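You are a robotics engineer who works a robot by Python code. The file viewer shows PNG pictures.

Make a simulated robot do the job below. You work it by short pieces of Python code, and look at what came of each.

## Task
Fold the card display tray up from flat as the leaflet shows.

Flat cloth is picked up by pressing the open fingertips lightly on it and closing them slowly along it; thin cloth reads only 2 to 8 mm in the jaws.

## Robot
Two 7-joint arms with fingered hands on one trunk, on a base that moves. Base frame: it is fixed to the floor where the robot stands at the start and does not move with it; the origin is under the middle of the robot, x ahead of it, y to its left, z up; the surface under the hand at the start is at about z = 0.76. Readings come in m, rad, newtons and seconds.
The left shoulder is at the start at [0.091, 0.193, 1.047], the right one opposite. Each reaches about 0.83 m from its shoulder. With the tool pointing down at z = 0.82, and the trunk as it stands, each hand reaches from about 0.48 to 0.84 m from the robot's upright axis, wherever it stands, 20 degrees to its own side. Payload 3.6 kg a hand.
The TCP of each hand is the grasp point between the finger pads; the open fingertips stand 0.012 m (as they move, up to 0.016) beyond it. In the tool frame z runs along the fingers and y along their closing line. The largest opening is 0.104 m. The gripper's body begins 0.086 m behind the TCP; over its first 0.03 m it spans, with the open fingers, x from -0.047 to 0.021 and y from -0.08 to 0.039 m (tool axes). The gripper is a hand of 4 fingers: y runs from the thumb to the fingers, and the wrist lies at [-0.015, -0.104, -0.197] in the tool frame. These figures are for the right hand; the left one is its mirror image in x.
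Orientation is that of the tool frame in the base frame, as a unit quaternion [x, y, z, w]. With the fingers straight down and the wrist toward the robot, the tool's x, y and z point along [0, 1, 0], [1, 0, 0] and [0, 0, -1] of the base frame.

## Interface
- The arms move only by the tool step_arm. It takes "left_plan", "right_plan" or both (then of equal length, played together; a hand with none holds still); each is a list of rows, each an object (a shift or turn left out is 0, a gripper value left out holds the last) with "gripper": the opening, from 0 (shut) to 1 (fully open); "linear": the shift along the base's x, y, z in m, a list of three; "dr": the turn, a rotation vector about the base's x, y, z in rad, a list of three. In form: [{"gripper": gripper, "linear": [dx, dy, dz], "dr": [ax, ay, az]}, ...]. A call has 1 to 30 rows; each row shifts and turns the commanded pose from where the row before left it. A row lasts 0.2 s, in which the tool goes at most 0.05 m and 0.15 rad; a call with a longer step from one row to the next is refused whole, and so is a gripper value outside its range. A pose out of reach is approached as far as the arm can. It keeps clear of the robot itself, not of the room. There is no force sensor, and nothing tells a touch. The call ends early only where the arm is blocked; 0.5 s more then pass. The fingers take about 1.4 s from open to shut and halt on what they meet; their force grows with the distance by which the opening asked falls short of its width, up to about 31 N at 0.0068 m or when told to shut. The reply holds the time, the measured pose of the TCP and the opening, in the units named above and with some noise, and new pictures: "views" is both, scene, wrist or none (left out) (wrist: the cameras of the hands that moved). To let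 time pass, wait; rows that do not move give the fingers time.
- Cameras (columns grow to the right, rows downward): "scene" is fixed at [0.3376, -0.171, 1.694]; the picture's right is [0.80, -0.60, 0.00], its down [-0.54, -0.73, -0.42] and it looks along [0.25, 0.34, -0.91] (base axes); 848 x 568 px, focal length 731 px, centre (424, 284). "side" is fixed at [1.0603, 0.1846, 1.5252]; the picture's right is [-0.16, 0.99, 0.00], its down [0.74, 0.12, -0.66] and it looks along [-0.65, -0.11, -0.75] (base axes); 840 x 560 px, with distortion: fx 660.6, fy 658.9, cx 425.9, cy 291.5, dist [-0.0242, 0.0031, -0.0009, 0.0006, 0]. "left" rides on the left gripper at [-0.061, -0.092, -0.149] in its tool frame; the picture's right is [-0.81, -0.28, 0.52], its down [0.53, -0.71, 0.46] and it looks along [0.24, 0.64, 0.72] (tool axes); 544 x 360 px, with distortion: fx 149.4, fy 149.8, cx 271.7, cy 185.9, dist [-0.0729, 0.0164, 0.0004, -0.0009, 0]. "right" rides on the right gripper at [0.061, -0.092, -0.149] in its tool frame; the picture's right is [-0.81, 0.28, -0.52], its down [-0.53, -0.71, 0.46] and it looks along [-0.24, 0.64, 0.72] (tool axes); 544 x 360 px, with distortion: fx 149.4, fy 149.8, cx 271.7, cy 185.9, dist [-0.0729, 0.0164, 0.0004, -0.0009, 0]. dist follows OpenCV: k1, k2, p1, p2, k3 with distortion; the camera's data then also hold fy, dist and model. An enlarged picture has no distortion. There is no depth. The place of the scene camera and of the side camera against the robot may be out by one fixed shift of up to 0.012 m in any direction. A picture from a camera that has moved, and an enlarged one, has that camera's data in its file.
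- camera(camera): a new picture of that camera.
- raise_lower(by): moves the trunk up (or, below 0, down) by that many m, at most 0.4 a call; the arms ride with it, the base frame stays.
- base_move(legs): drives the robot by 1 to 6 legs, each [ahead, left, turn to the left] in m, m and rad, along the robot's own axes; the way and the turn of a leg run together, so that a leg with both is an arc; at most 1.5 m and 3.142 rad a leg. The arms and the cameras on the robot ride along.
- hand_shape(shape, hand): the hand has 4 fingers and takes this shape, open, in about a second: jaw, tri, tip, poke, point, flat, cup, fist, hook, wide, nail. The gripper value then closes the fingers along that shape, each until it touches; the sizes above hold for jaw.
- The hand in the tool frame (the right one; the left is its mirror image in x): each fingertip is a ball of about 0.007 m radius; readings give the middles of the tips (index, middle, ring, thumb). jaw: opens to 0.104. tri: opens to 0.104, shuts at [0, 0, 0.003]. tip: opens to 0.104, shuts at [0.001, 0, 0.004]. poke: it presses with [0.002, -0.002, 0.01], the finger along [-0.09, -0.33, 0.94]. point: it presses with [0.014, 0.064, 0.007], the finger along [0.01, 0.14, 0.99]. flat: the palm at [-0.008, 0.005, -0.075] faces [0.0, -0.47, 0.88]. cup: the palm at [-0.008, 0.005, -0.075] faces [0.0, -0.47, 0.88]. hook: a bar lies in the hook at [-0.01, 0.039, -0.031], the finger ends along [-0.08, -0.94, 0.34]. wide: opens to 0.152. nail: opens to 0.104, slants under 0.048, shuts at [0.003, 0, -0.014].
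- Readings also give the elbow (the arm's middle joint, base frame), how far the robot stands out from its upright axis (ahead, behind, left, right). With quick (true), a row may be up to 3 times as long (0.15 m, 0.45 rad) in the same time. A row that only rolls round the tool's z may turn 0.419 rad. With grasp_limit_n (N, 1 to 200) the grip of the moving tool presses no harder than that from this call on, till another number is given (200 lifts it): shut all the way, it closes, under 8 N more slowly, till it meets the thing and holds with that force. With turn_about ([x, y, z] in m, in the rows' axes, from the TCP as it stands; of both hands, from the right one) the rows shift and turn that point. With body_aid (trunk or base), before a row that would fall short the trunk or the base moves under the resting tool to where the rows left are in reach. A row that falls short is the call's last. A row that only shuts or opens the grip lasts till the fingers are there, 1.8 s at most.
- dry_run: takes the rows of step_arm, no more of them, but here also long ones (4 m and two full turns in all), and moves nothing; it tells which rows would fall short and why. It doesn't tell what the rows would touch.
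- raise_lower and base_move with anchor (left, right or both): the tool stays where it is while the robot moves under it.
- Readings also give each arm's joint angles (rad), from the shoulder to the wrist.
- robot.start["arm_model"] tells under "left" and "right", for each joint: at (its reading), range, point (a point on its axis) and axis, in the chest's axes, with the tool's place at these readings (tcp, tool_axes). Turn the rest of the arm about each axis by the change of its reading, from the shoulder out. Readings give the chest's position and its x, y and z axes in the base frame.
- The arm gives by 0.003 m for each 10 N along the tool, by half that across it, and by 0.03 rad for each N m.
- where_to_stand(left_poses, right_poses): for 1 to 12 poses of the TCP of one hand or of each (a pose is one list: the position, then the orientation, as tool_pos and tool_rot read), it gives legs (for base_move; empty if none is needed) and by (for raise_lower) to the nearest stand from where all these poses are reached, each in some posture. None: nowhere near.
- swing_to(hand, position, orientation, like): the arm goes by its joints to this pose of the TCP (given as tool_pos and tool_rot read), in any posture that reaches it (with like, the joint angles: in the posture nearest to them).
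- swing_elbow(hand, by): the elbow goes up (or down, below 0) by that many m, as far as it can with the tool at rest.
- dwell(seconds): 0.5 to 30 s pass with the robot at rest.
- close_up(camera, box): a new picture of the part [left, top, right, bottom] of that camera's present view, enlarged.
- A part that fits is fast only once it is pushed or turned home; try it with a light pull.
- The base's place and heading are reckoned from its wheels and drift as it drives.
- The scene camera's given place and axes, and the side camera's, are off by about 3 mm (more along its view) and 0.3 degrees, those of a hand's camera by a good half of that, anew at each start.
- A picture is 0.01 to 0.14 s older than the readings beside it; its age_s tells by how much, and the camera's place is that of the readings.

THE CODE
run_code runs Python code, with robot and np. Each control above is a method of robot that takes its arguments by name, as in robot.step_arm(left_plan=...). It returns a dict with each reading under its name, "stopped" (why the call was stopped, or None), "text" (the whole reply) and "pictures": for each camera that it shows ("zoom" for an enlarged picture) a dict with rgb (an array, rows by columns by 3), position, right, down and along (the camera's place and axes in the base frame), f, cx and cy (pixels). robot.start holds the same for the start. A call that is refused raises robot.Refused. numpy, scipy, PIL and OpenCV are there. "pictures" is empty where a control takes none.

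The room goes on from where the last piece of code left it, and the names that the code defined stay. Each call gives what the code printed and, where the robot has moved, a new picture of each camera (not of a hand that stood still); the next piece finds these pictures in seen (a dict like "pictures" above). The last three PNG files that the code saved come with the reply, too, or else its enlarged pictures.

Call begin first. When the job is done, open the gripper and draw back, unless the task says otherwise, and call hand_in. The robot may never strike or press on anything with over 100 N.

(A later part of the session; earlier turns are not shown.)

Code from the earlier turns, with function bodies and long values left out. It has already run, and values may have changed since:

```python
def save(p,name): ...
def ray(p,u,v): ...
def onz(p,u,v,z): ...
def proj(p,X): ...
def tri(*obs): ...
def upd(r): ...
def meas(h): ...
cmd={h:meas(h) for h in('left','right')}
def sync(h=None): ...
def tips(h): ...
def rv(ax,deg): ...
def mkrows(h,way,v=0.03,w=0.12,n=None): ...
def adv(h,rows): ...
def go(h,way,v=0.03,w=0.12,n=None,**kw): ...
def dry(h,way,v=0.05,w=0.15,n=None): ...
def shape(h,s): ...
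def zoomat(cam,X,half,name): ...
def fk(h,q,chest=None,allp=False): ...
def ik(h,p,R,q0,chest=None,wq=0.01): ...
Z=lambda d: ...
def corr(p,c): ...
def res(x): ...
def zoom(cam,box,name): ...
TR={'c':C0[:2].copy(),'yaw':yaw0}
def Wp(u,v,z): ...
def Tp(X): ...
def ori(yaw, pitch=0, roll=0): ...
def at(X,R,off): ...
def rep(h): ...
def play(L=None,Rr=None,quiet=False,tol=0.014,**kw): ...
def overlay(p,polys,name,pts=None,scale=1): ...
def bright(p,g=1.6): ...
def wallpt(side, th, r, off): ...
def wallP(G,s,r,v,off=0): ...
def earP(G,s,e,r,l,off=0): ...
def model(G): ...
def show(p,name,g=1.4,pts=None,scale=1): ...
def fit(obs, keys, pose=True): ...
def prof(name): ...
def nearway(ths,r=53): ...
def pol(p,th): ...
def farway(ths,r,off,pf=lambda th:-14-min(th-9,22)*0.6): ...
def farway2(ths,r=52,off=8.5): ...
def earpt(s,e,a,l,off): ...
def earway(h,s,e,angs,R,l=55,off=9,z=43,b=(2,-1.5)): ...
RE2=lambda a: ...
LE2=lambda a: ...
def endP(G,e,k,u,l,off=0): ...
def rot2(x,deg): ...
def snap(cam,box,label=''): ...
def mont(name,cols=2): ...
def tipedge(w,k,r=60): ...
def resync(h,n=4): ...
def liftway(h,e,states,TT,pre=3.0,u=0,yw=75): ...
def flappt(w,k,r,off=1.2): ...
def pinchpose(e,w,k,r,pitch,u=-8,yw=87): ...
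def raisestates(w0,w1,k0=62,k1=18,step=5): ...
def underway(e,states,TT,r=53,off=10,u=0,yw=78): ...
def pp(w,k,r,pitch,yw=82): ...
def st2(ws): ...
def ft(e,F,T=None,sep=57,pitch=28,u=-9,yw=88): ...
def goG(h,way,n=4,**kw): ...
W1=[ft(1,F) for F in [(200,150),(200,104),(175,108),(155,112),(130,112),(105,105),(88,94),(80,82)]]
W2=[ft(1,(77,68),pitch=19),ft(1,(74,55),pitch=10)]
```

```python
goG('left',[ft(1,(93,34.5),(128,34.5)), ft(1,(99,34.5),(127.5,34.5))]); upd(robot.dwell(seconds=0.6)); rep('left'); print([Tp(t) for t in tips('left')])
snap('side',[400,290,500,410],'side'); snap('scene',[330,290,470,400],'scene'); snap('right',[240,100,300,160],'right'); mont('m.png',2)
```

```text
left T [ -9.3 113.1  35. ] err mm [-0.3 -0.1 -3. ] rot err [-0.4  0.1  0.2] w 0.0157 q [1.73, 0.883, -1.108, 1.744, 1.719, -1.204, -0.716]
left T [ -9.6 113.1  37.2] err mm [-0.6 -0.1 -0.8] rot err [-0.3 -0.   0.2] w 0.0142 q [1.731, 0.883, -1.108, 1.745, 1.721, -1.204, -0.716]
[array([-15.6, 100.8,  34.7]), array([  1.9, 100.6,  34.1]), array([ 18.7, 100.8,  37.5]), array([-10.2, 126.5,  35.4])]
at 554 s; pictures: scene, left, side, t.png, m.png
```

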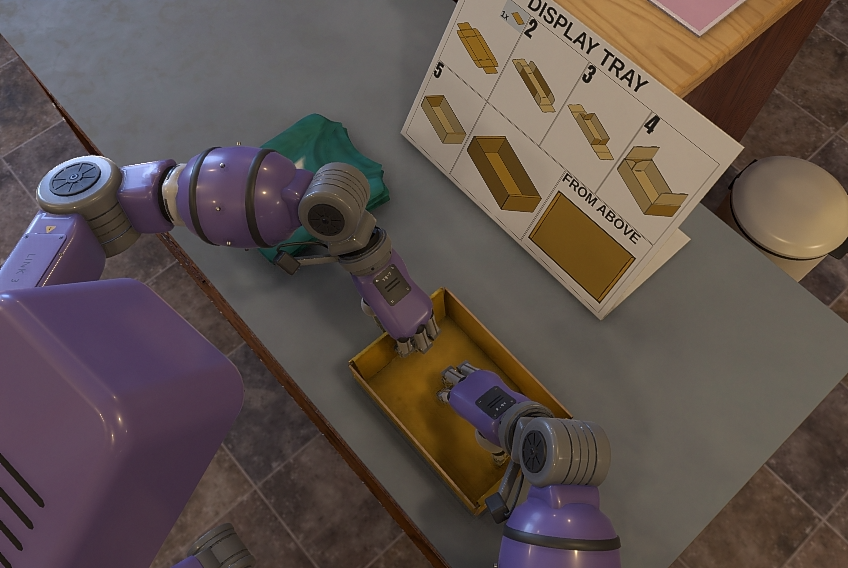

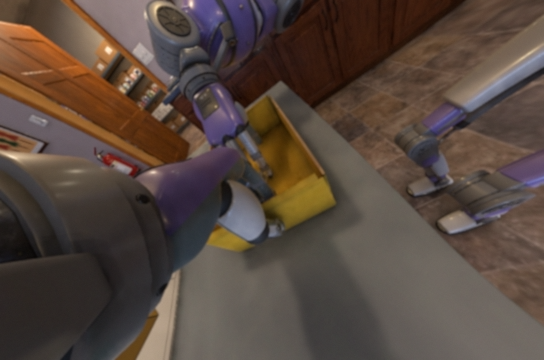

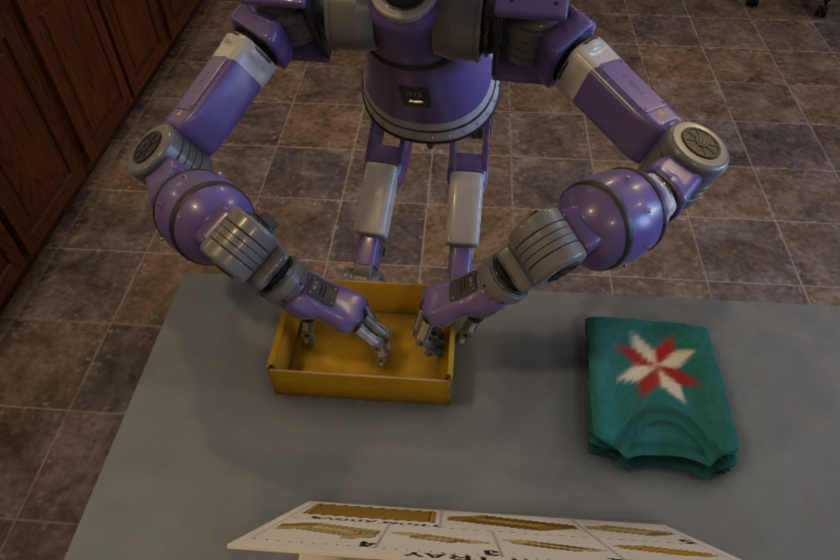

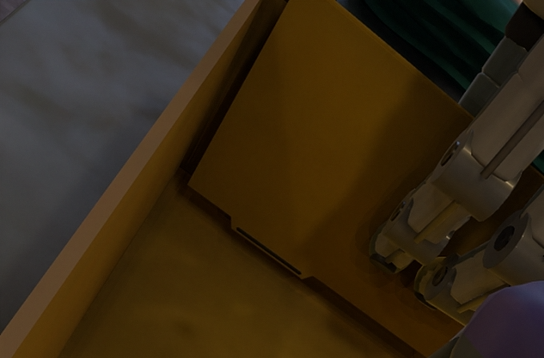

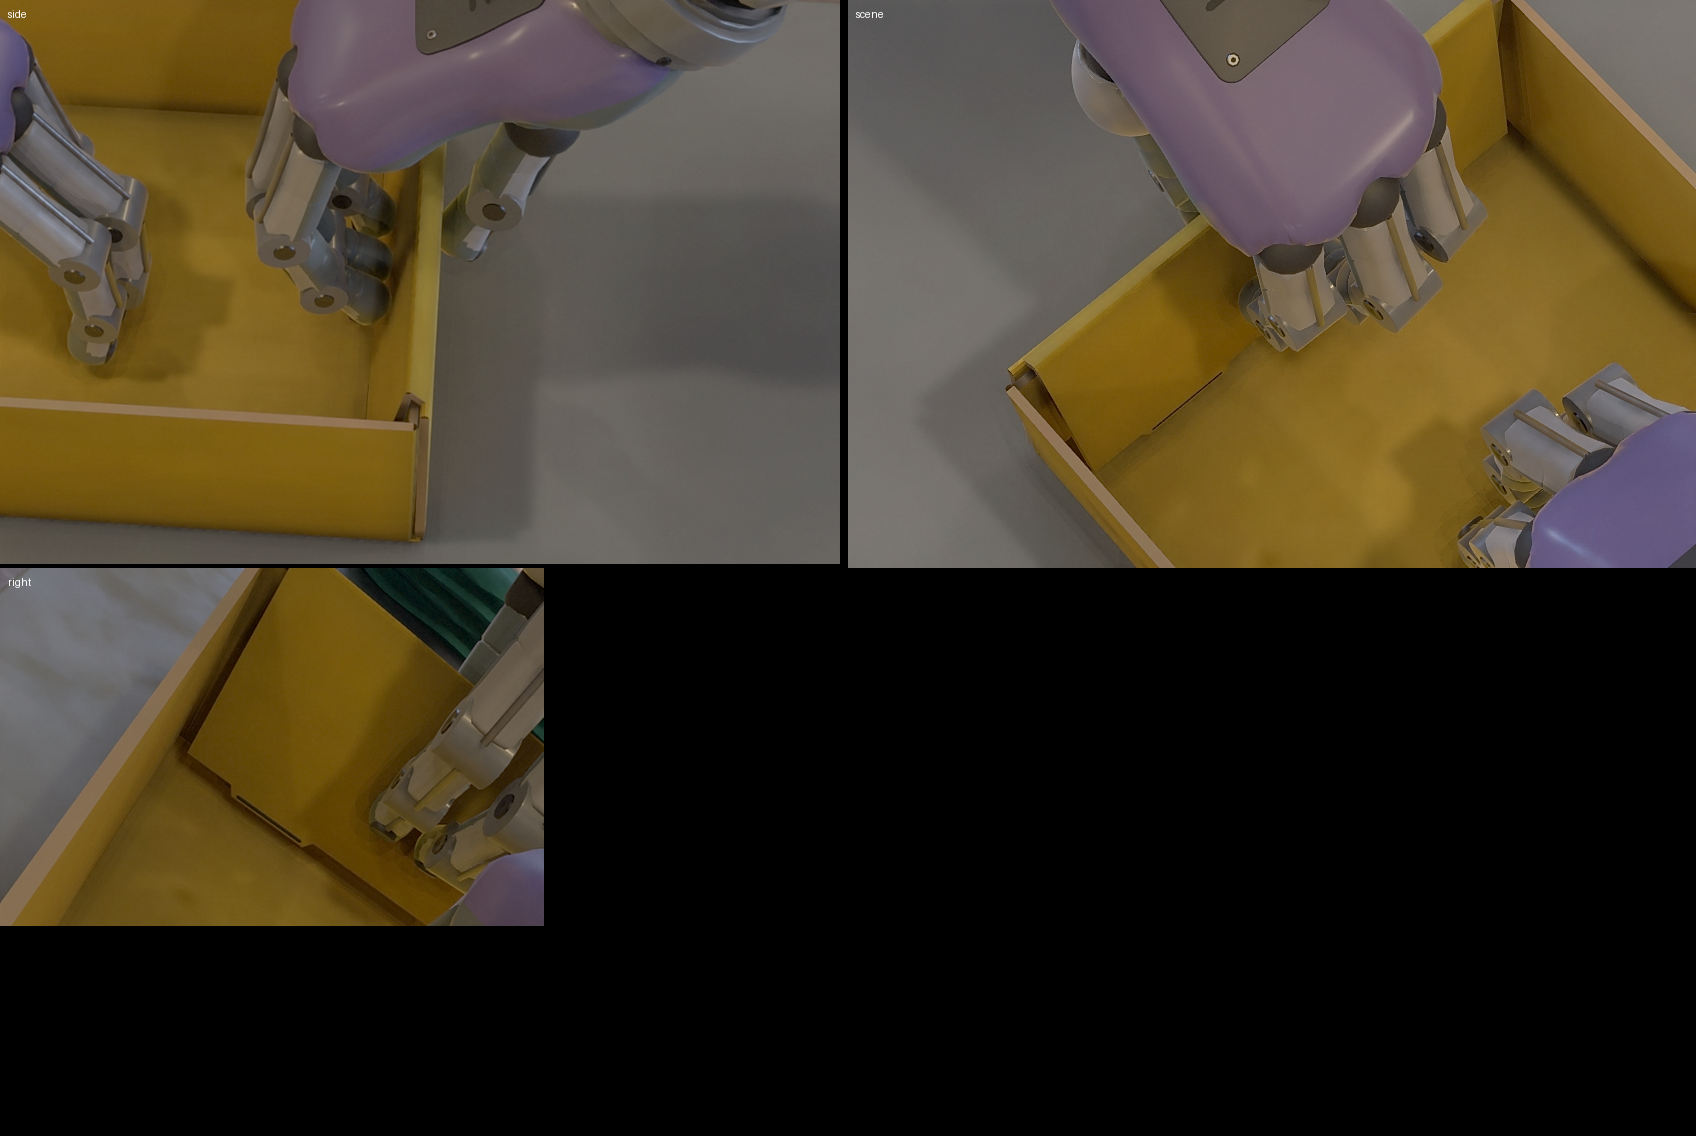

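```python
p,R=cmd['left']
goG('left',[(p+Z(TR['yaw']).apply([0,0.0012,0]),R,0.05)]); upd(robot.dwell(seconds=0.8)); rep('left'); print([Tp(t) for t in tips('left')])
snap('side',[400,290,500,410],'side'); snap('scene',[330,290,470,400],'scene'); snap('right',[250,120,292,155],'right'); mont('m.png',2)
```

```text
left T [ -9.2 115.   35.1] err mm [-0.2  0.6 -2.9] rot err [-0.1  0.2 -0.1] w 0.0104 q [1.73, 0.885, -1.107, 1.744, 1.723, -1.208, -0.717]
left T [ -9.3 113.7  35.4] err mm [-0.3 -0.7 -2.6] rot err [-0.3  0.3 -0.1] w 0.0103 q [1.731, 0.883, -1.108, 1.742, 1.723, -1.211, -0.719]
[array([-15.5, 103.9,  32.1]), array([  2.2, 102.6,  32.7]), array([ 18.9, 102.2,  35.3]), array([-10.5, 124. ,  33.8])]
at 556 s; pictures: scene, left, side, t.png, m.png
```

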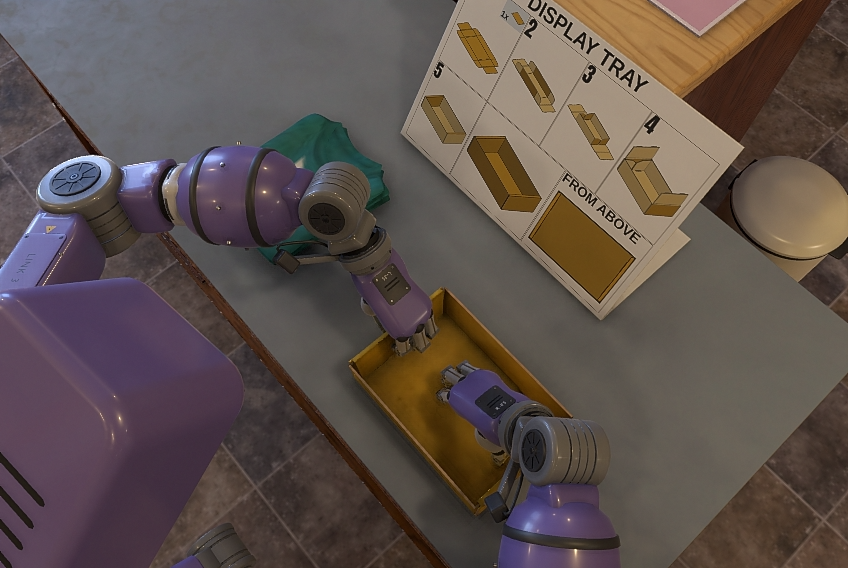

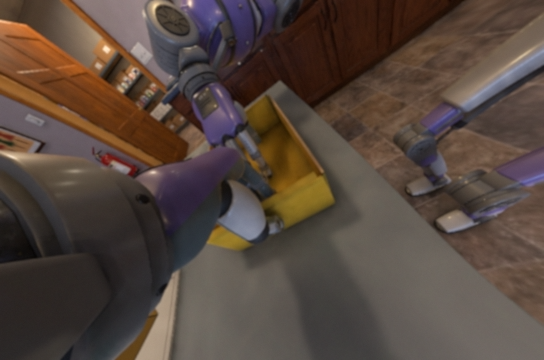

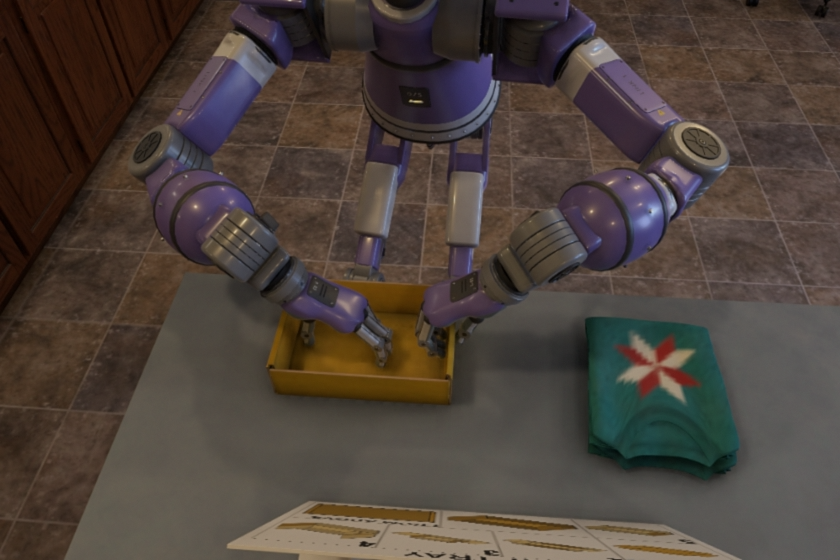

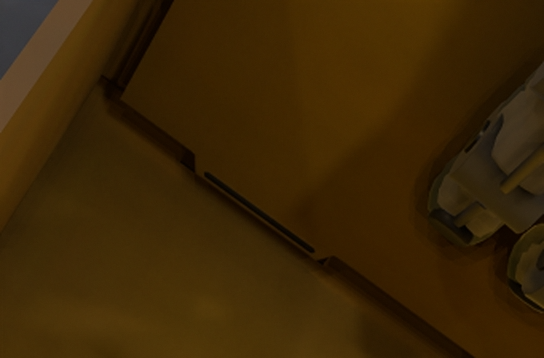

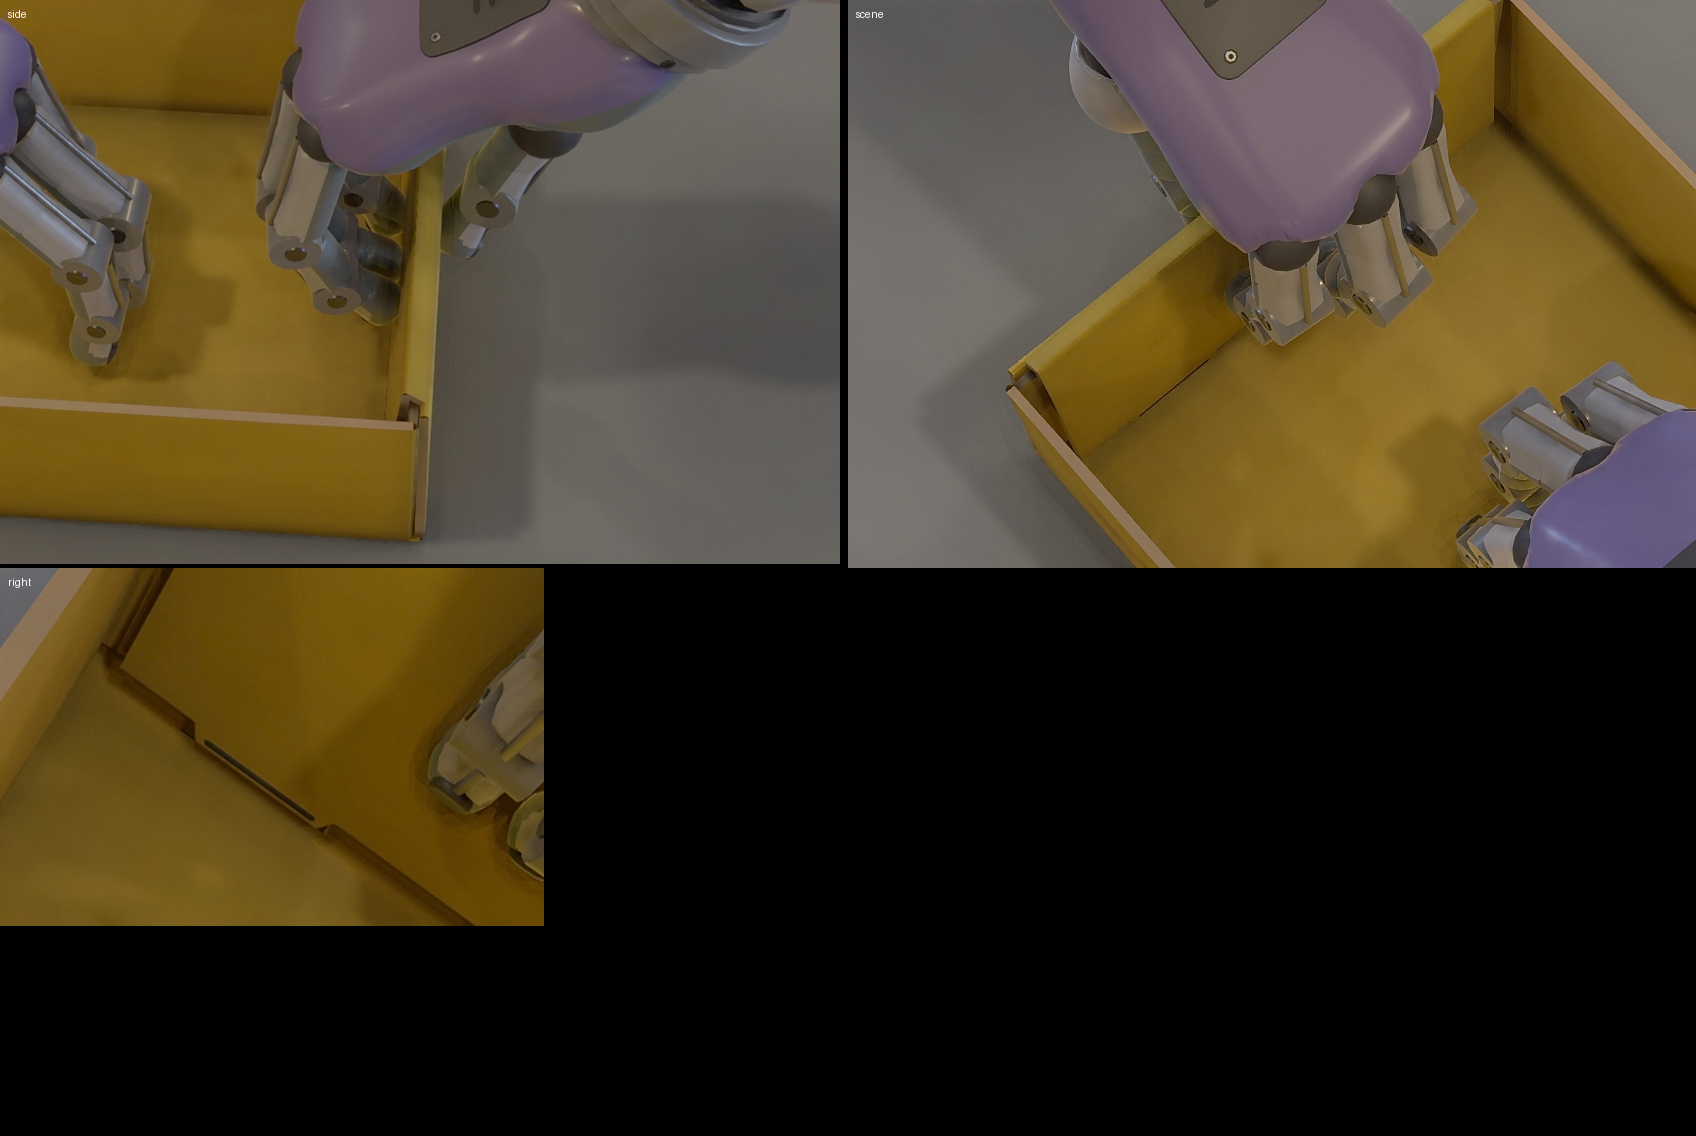

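```python
p,R=cmd['left']
goG('left',[(p+Z(TR['yaw']).apply([0,0.0005,0]),R,0.0)]); upd(robot.dwell(seconds=0.8)); rep('left')
snap('right',[250,120,292,155],'shut')
p,R=cmd['left']
go('left',[(p+[0,0,-0.004],R)],v=.001); upd(robot.dwell(seconds=0.6)); rep('left'); print([Tp(t) for t in tips('left')])
snap('right',[250,120,292,155],'pressed');snap('side',[400,290,500,410],'side'); snap('scene',[330,290,470,400],'scene');  mont('m.png',2)
```

```text
left T [ -9.7 114.1  35.5] err mm [-0.7 -0.8 -2.5] rot err [-0.3  0.3 -0.1] w 0.0078 q [1.731, 0.883, -1.107, 1.74, 1.724, -1.211, -0.723]
left T [ -9.7 114.   35.5] err mm [-0.7 -0.9 -2.5] rot err [-0.4  0.3 -0.2] w 0.0075 q [1.731, 0.883, -1.107, 1.74, 1.726, -1.211, -0.724]
left T [ -9.8 114.2  35. ] err mm [-0.8 -0.8  1. ] rot err [-0.5  0.2 -0.2] w 0.0075 q [1.726, 0.885, -1.105, 1.742, 1.724, -1.208, -0.728]
left T [ -9.8 114.3  35. ] err mm [-0.8 -0.7  1. ] rot err [-0.5  0.2 -0.2] w 0.0078 q [1.726, 0.885, -1.105, 1.742, 1.724, -1.208, -0.728]
[array([-15.6, 106. ,  31.9]), array([  0. , 104.3,  31.9]), array([ 17.2, 103.5,  36.1]), array([ -9.9, 124.9,  32.7])]
at 559 s; pictures: scene, side, t.png, m.png
```

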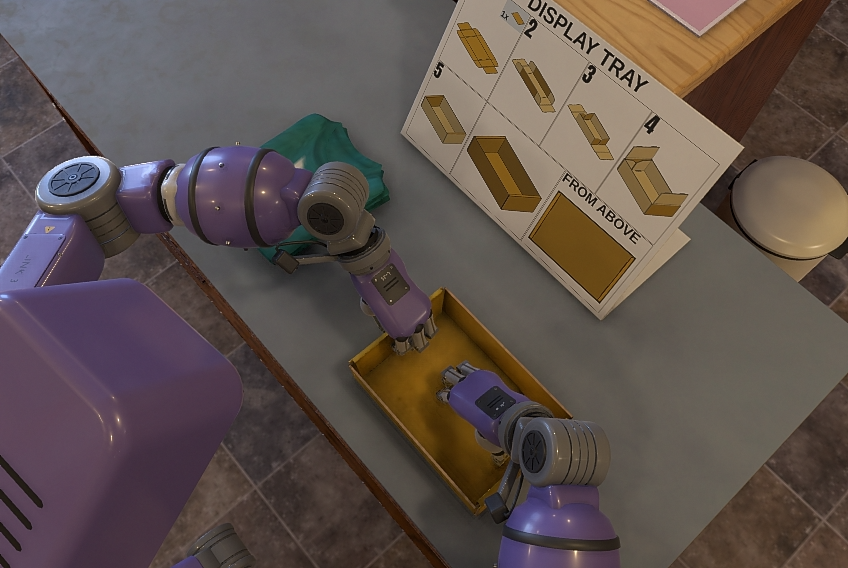

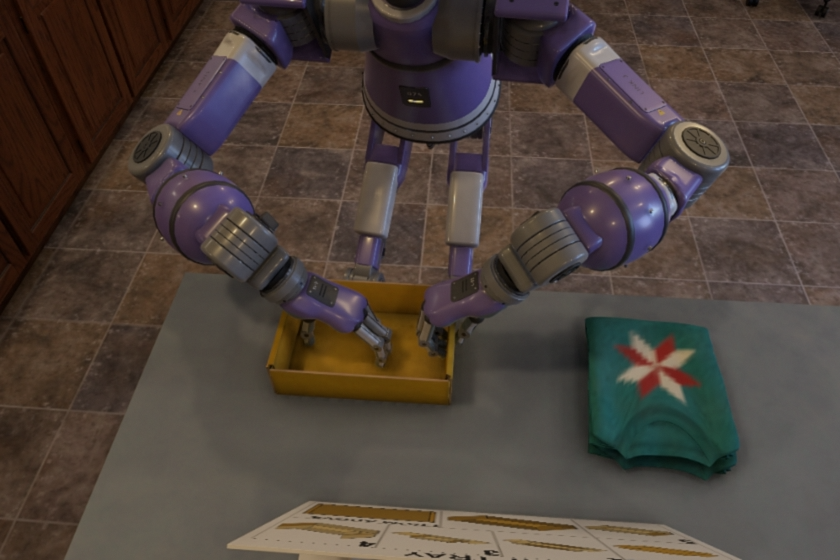

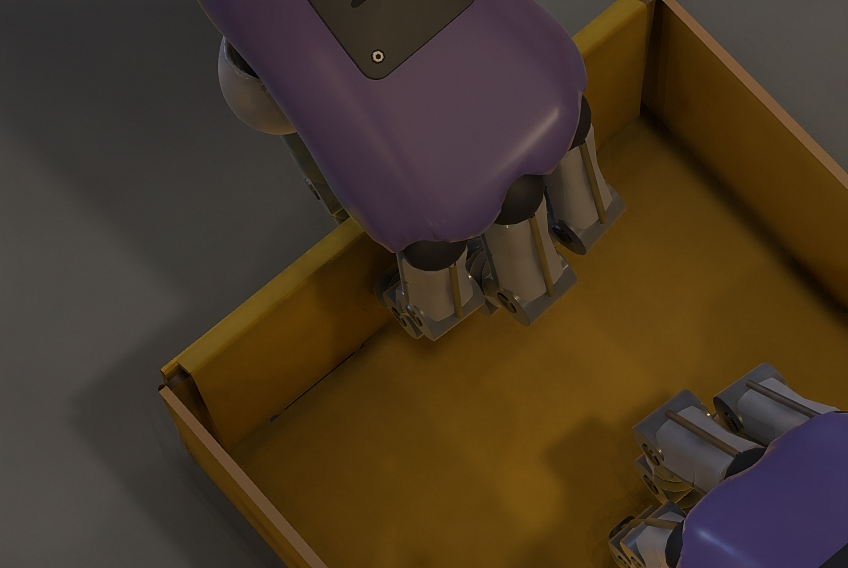

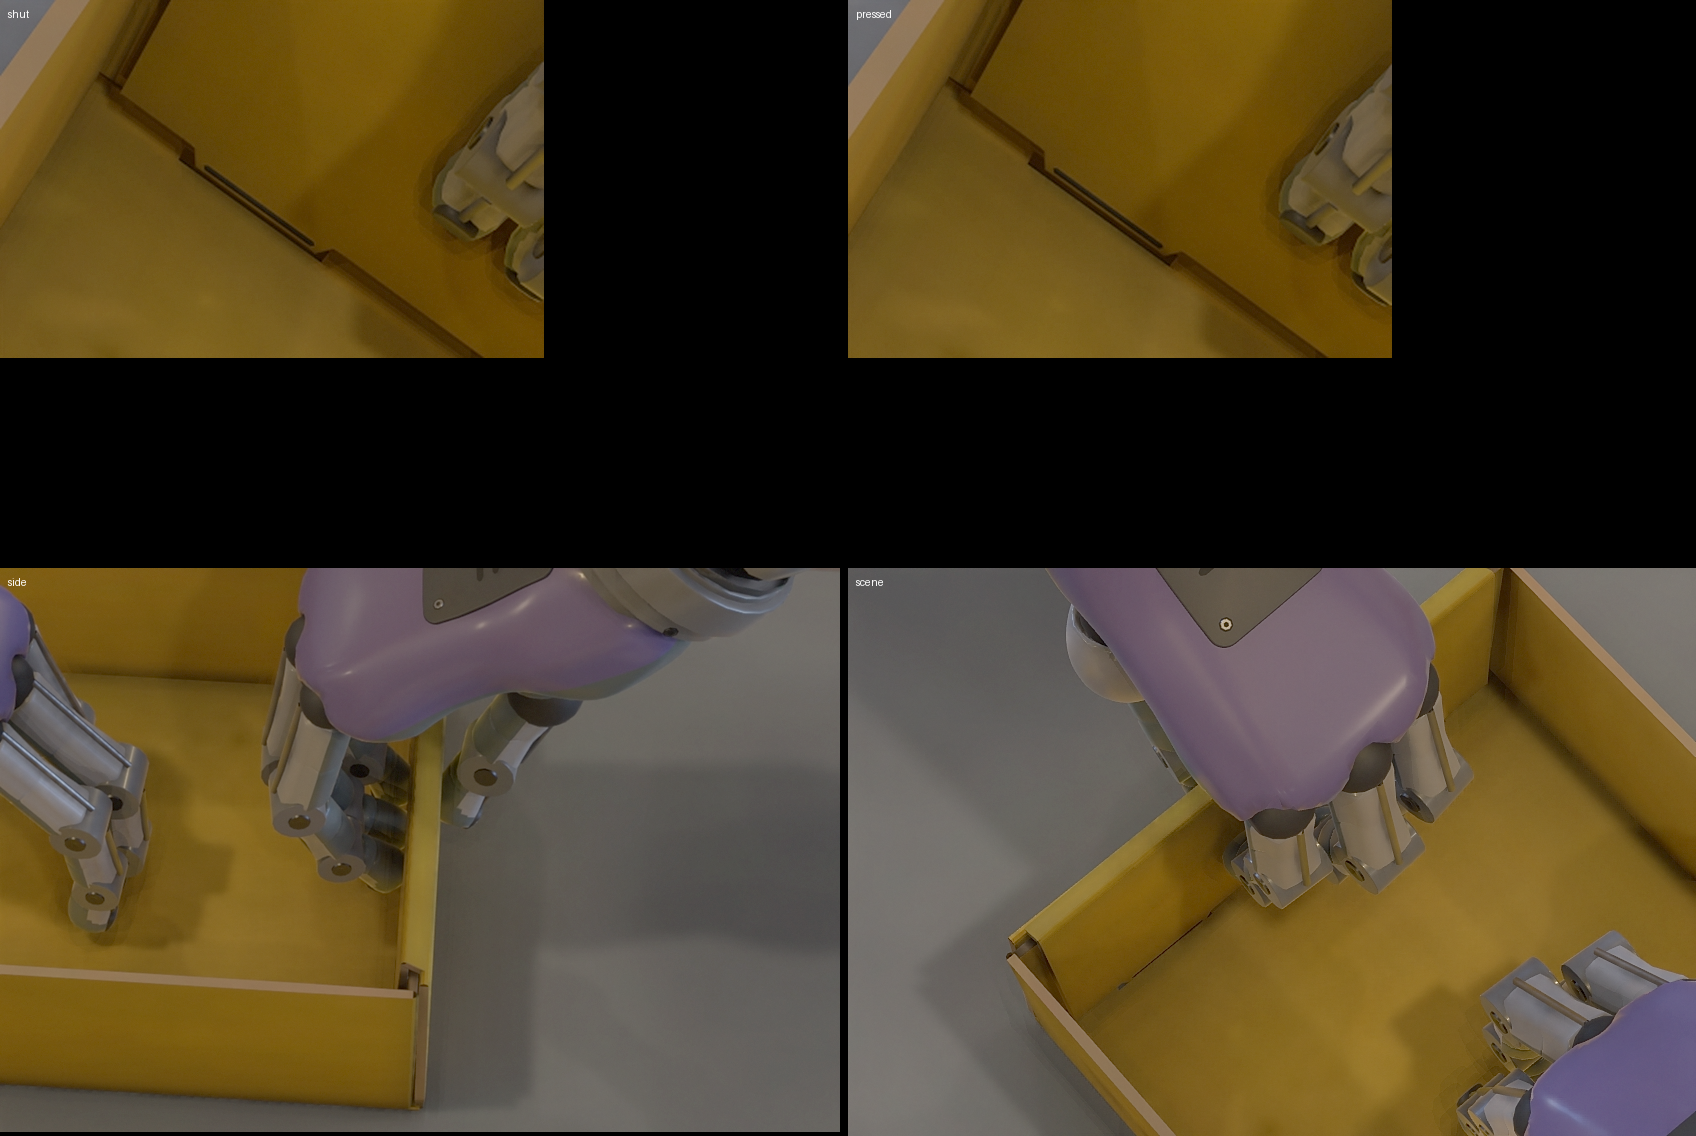

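```python
snap('right',[258,130,282,150],'before')
p,R=cmd['left']
go('left',[(p+[0,0,-0.003],R)],v=.001); upd(robot.dwell(seconds=0.6)); rep('left'); print([Tp(t) for t in tips('left')])
snap('right',[258,130,282,150],'pressed');snap('side',[420,340,480,410],'side'); snap('scene',[345,335,405,385],'scene');  mont('m.png',2)
```

```text
left T [ -7.5 115.1  35.1] err mm [1.5 0.1 4.1] rot err [-0.3 -0.  -0.2] w 0.0076 q [1.724, 0.885, -1.103, 1.744, 1.721, -1.206, -0.726]
left T [ -7.5 115.1  35.1] err mm [1.5 0.1 4.1] rot err [-0.3 -0.  -0.2] w 0.0076 q [1.724, 0.885, -1.103, 1.744, 1.721, -1.206, -0.726]
[array([-13.3, 106.8,  32. ]), array([  4. , 106.5,  31.4]), array([ 19.6, 105.8,  36.9]), array([ -8.1, 125.5,  33.4])]
at 561 s; pictures: scene, side, t.png, m.png
```

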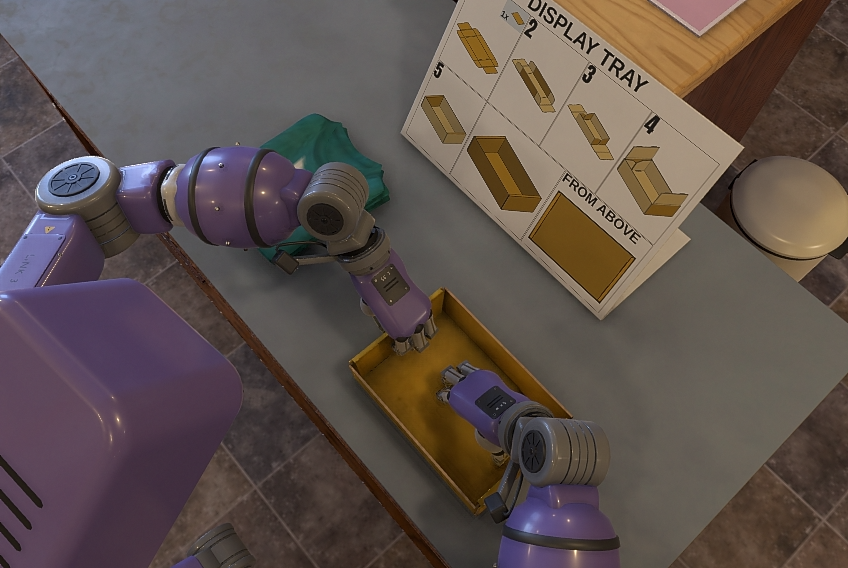

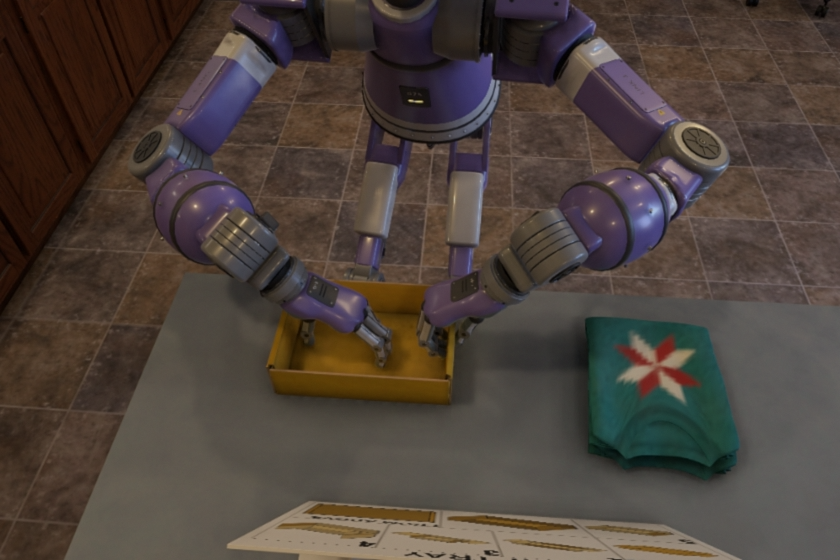

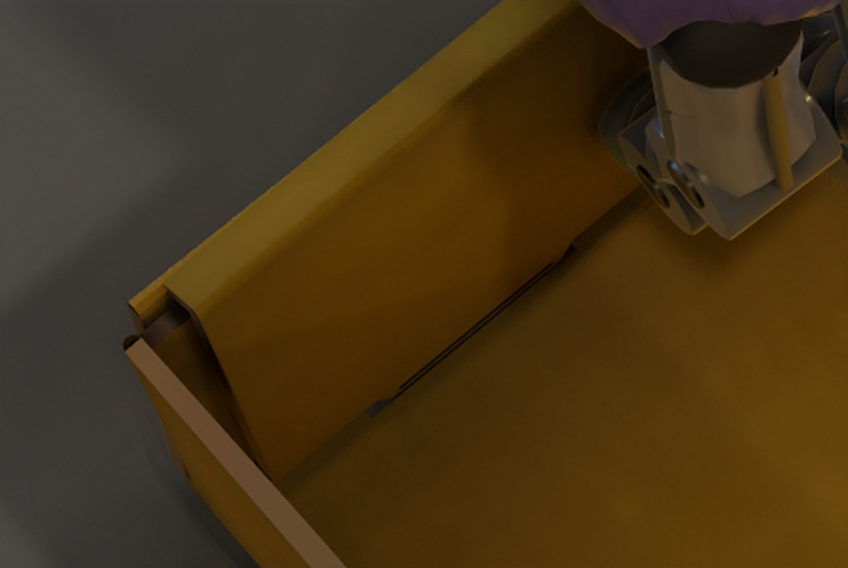

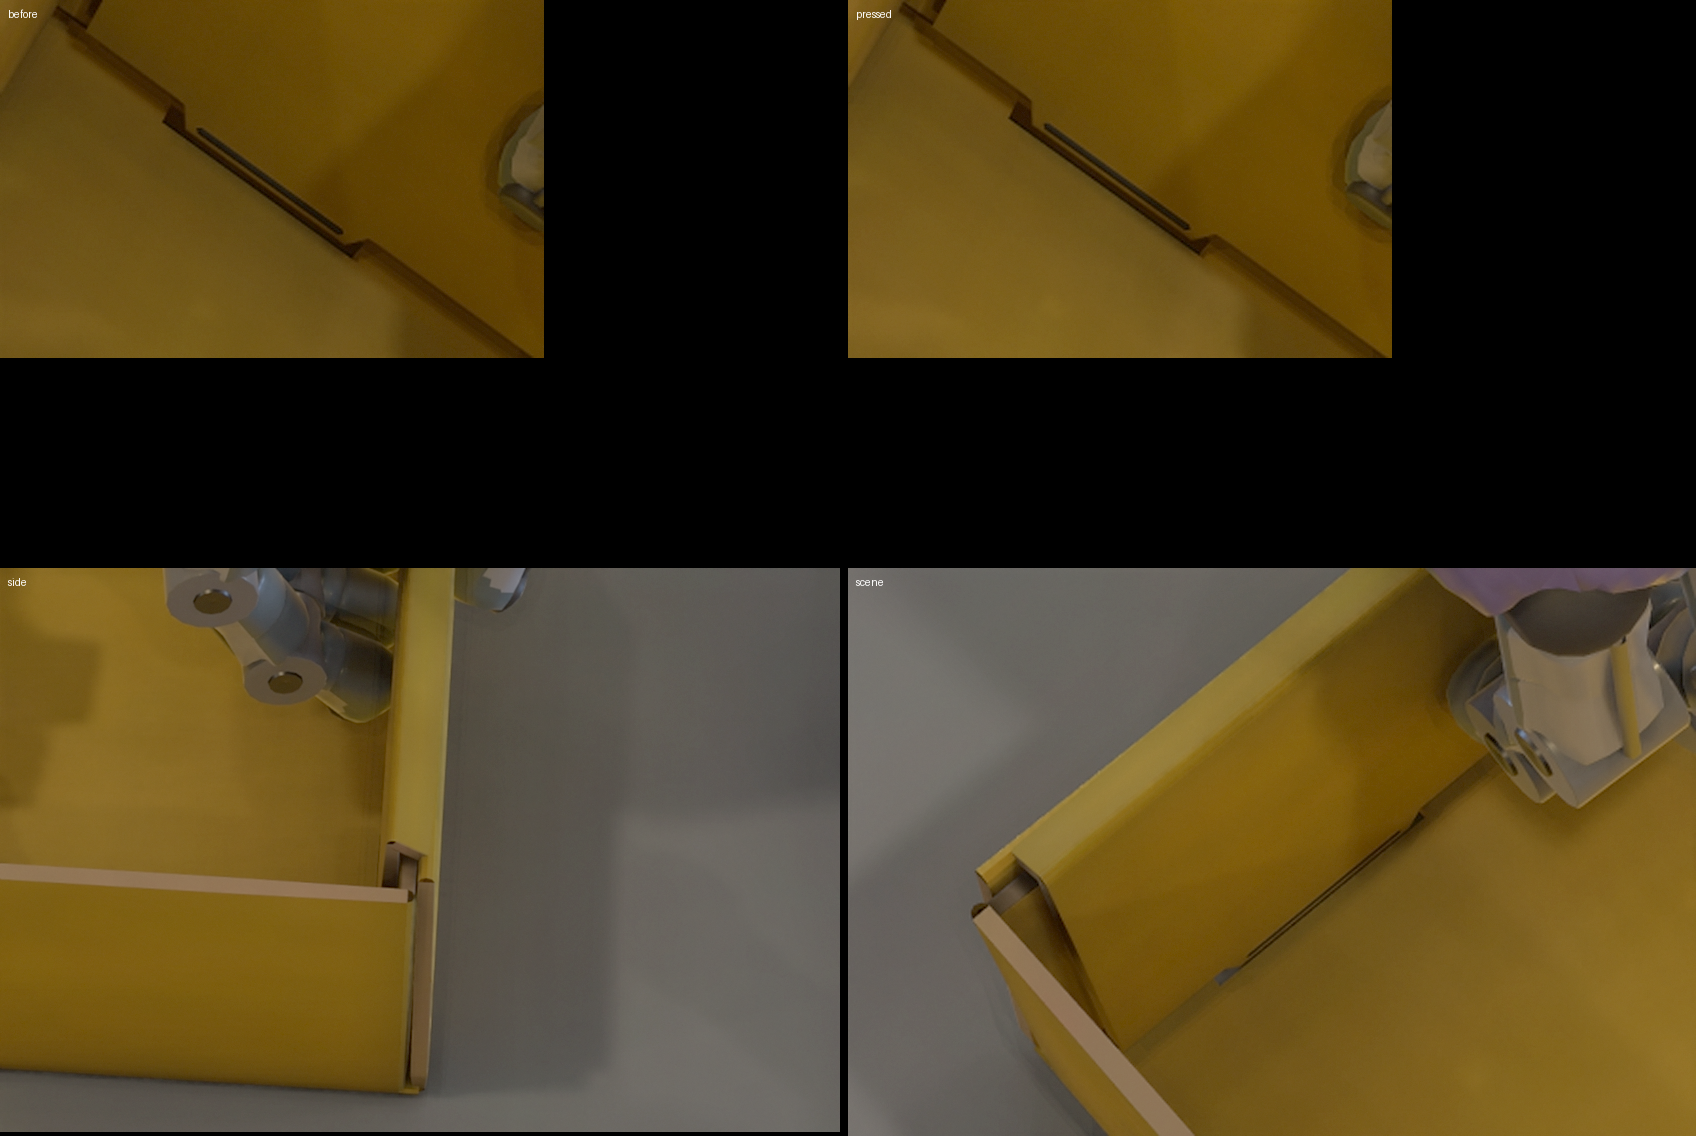

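```python
p,R=cmd['left']
goG('left',[(p,R,0.10)]); upd(robot.dwell(seconds=0.8)); rep('left'); print([Tp(t) for t in tips('left')])
snap('right',[258,130,282,150],'g .10');snap('side',[420,340,480,410],'side'); snap('scene',[345,335,405,385],'scene');  mont('m.png',2)
```

```text
left T [ -9.8 113.6  31.7] err mm [-0.8 -1.4  0.7] rot err [-0.4  0.1 -0.1] w 0.0125 q [1.719, 0.881, -1.108, 1.742, 1.716, -1.201, -0.724]
left T [ -8.7 113.7  31. ] err mm [ 0.3 -1.3  0. ] rot err [-0.1  0.2 -0.1] w 0.0101 q [1.719, 0.881, -1.108, 1.74, 1.716, -1.201, -0.726]
[array([-14.1, 104.6,  27.9]), array([  1.4, 104.5,  28.3]), array([ 20. , 104.5,  29.6]), array([ -8.6, 124.4,  28.7])]
at 563 s; pictures: scene, left, side, t.png, m.png
```

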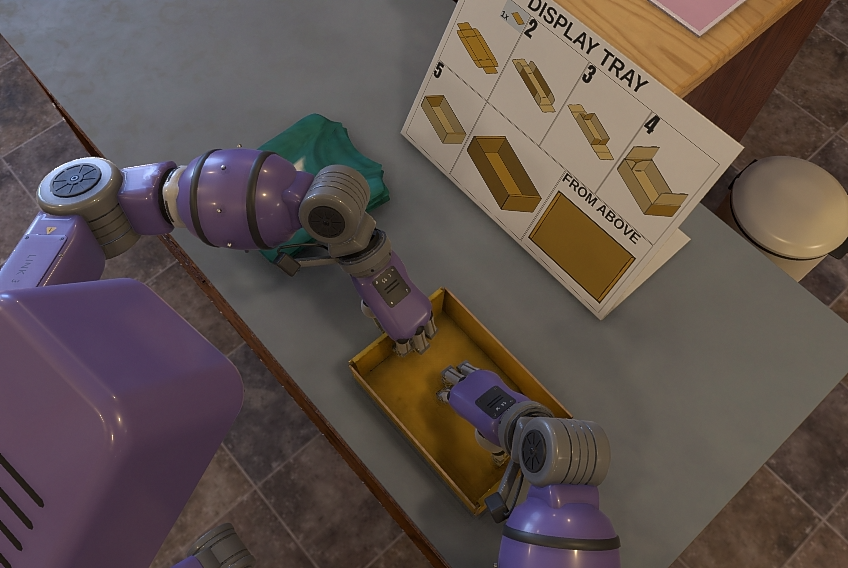

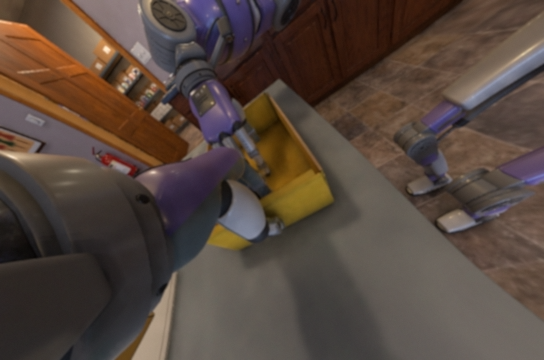

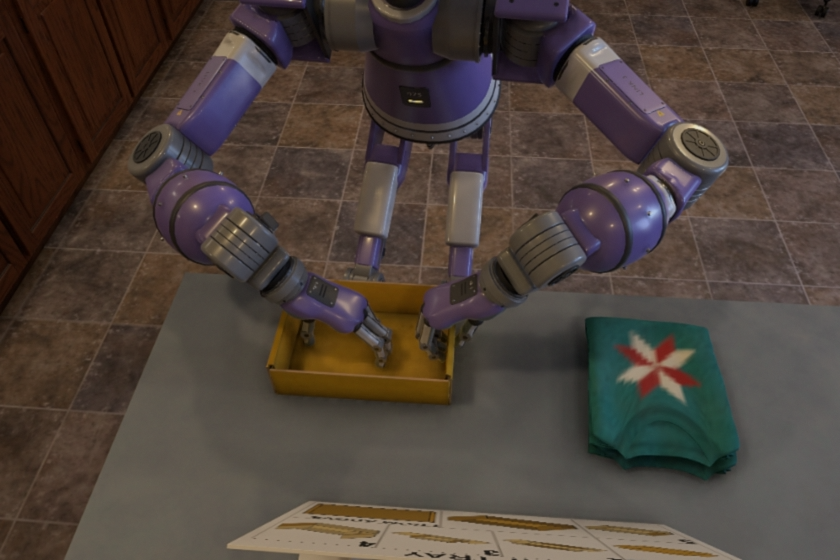

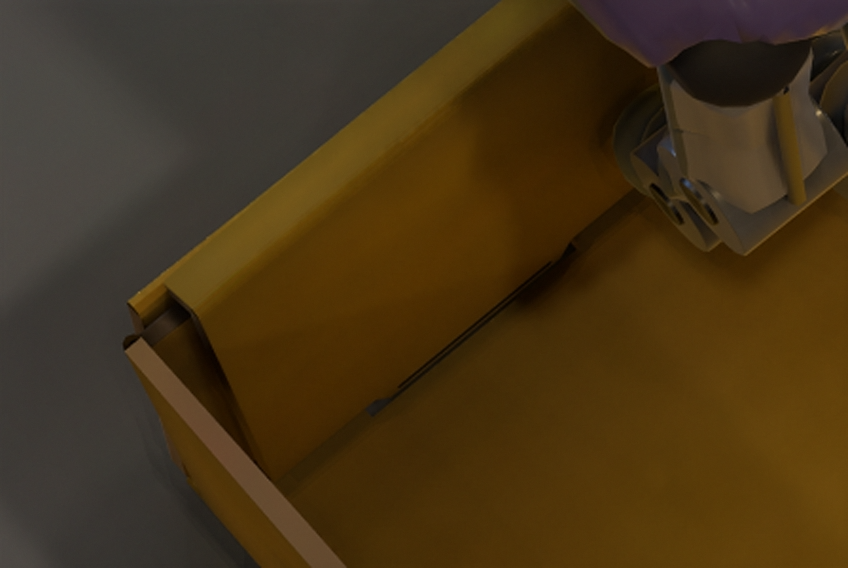

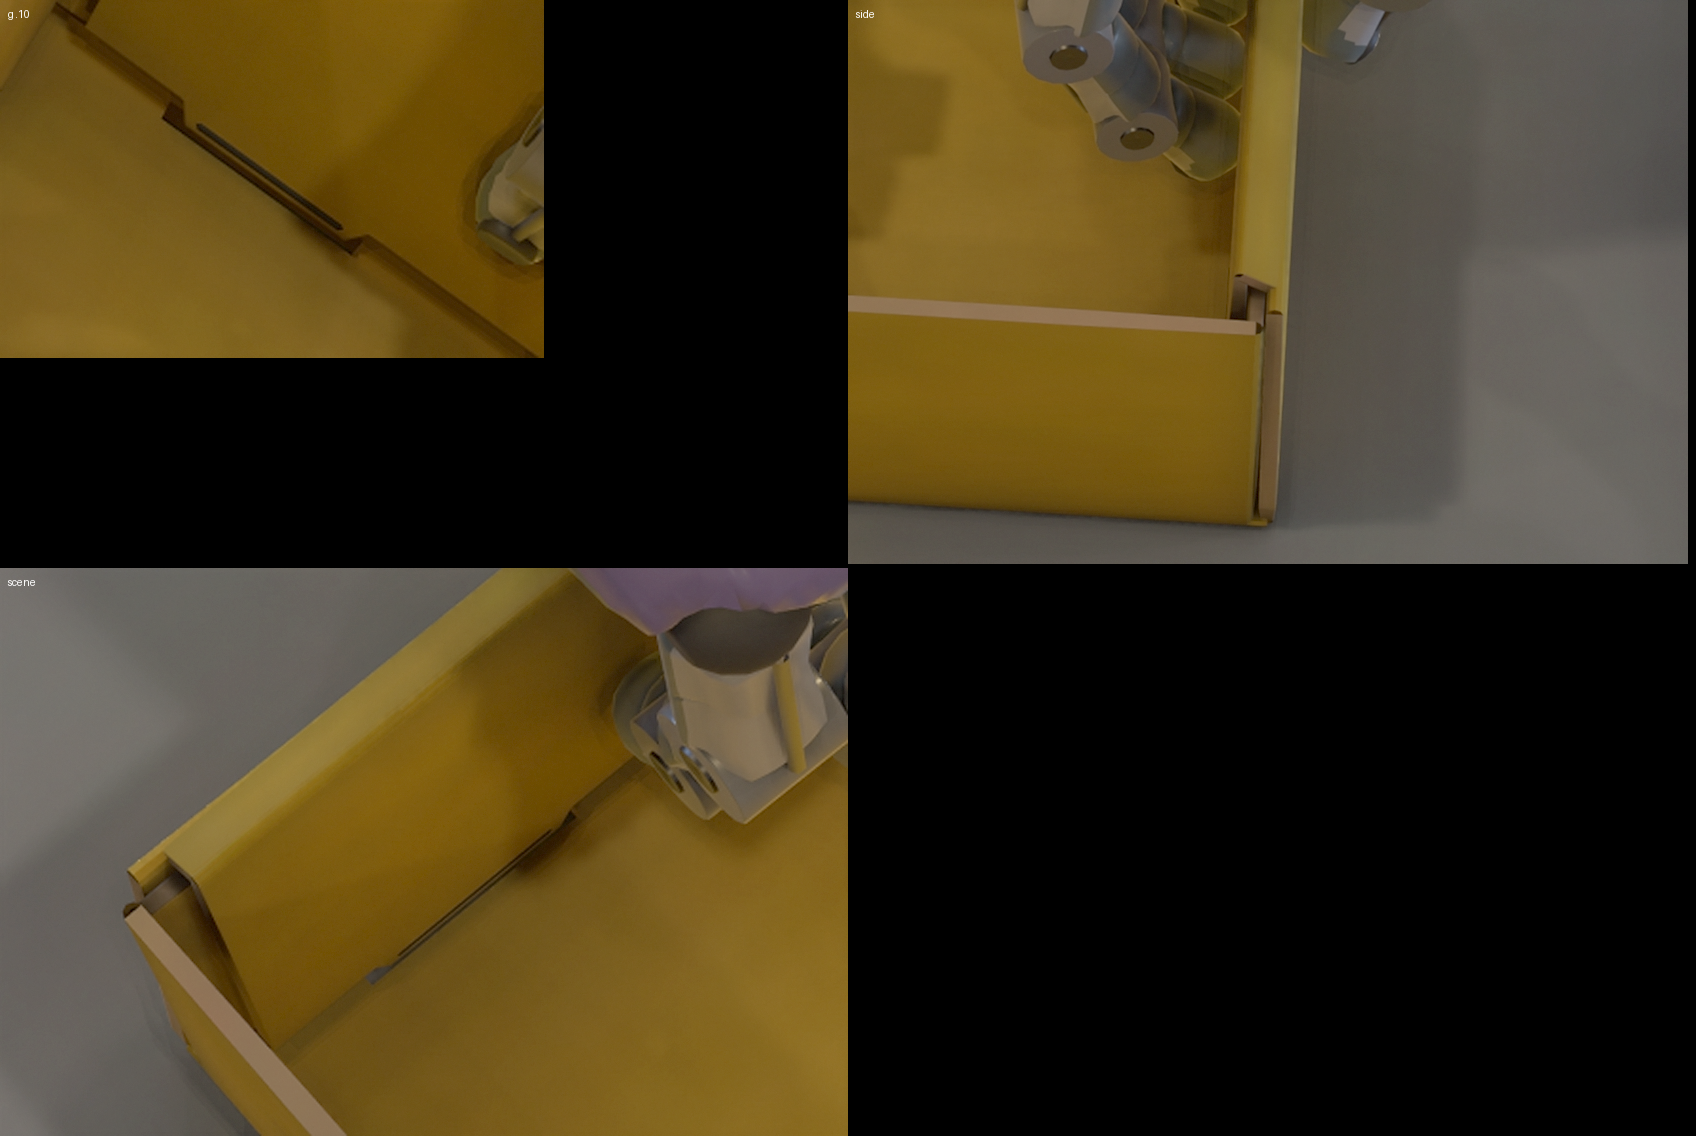

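```python
p,R=cmd['left']
goG('left',[(p,R,0.17)]); upd(robot.dwell(seconds=0.8)); rep('left'); print([Tp(t) for t in tips('left')])
snap('right',[258,130,282,150],'g .17')
goG('left',[(p,R,0.3)]); upd(robot.dwell(seconds=1.0)); rep('left'); print([Tp(t) for t in tips('left')])
snap('right',[258,130,282,150],'g .3');snap('side',[420,340,480,410],'side'); snap('scene',[345,335,405,385],'scene');  mont('m.png',2)
```

```text
left T [ -7.9 112.7  30.2] err mm [ 1.1 -2.3 -0.8] rot err [-0.4  0.1 -0.1] w 0.0175 q [1.719, 0.881, -1.108, 1.74, 1.714, -1.199, -0.724]
left T [ -7.9 112.6  30.2] err mm [ 1.1 -2.4 -0.8] rot err [-0.4  0.1 -0.1] w 0.0171 q [1.719, 0.881, -1.108, 1.74, 1.714, -1.199, -0.724]
[array([-12.6,  98.3,  25.6]), array([ 3.6, 97.3, 26.6]), array([19. , 99.2, 29. ]), array([ -8.6, 129.1,  26.7])]
left T [ -7.9 112.8  30.3] err mm [ 1.1 -2.2 -0.7] rot err [-0.4  0.1 -0.1] w 0.0322 q [1.719, 0.881, -1.108, 1.74, 1.714, -1.199, -0.724]
left T [ -7.9 112.7  30.1] err mm [ 1.1 -2.3 -0.9] rot err [-0.4  0.1 -0.1] w 0.0321 q [1.719, 0.881, -1.108, 1.74, 1.714, -1.199, -0.724]
[array([-12.7,  89.8,  25.7]), array([ 3.8, 90.3, 26.2]), array([19.4, 90.5, 30.9]), array([ -8.7, 135.7,  26.5])]
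at 568 s; pictures: scene, left, side, t.png, m.png
```

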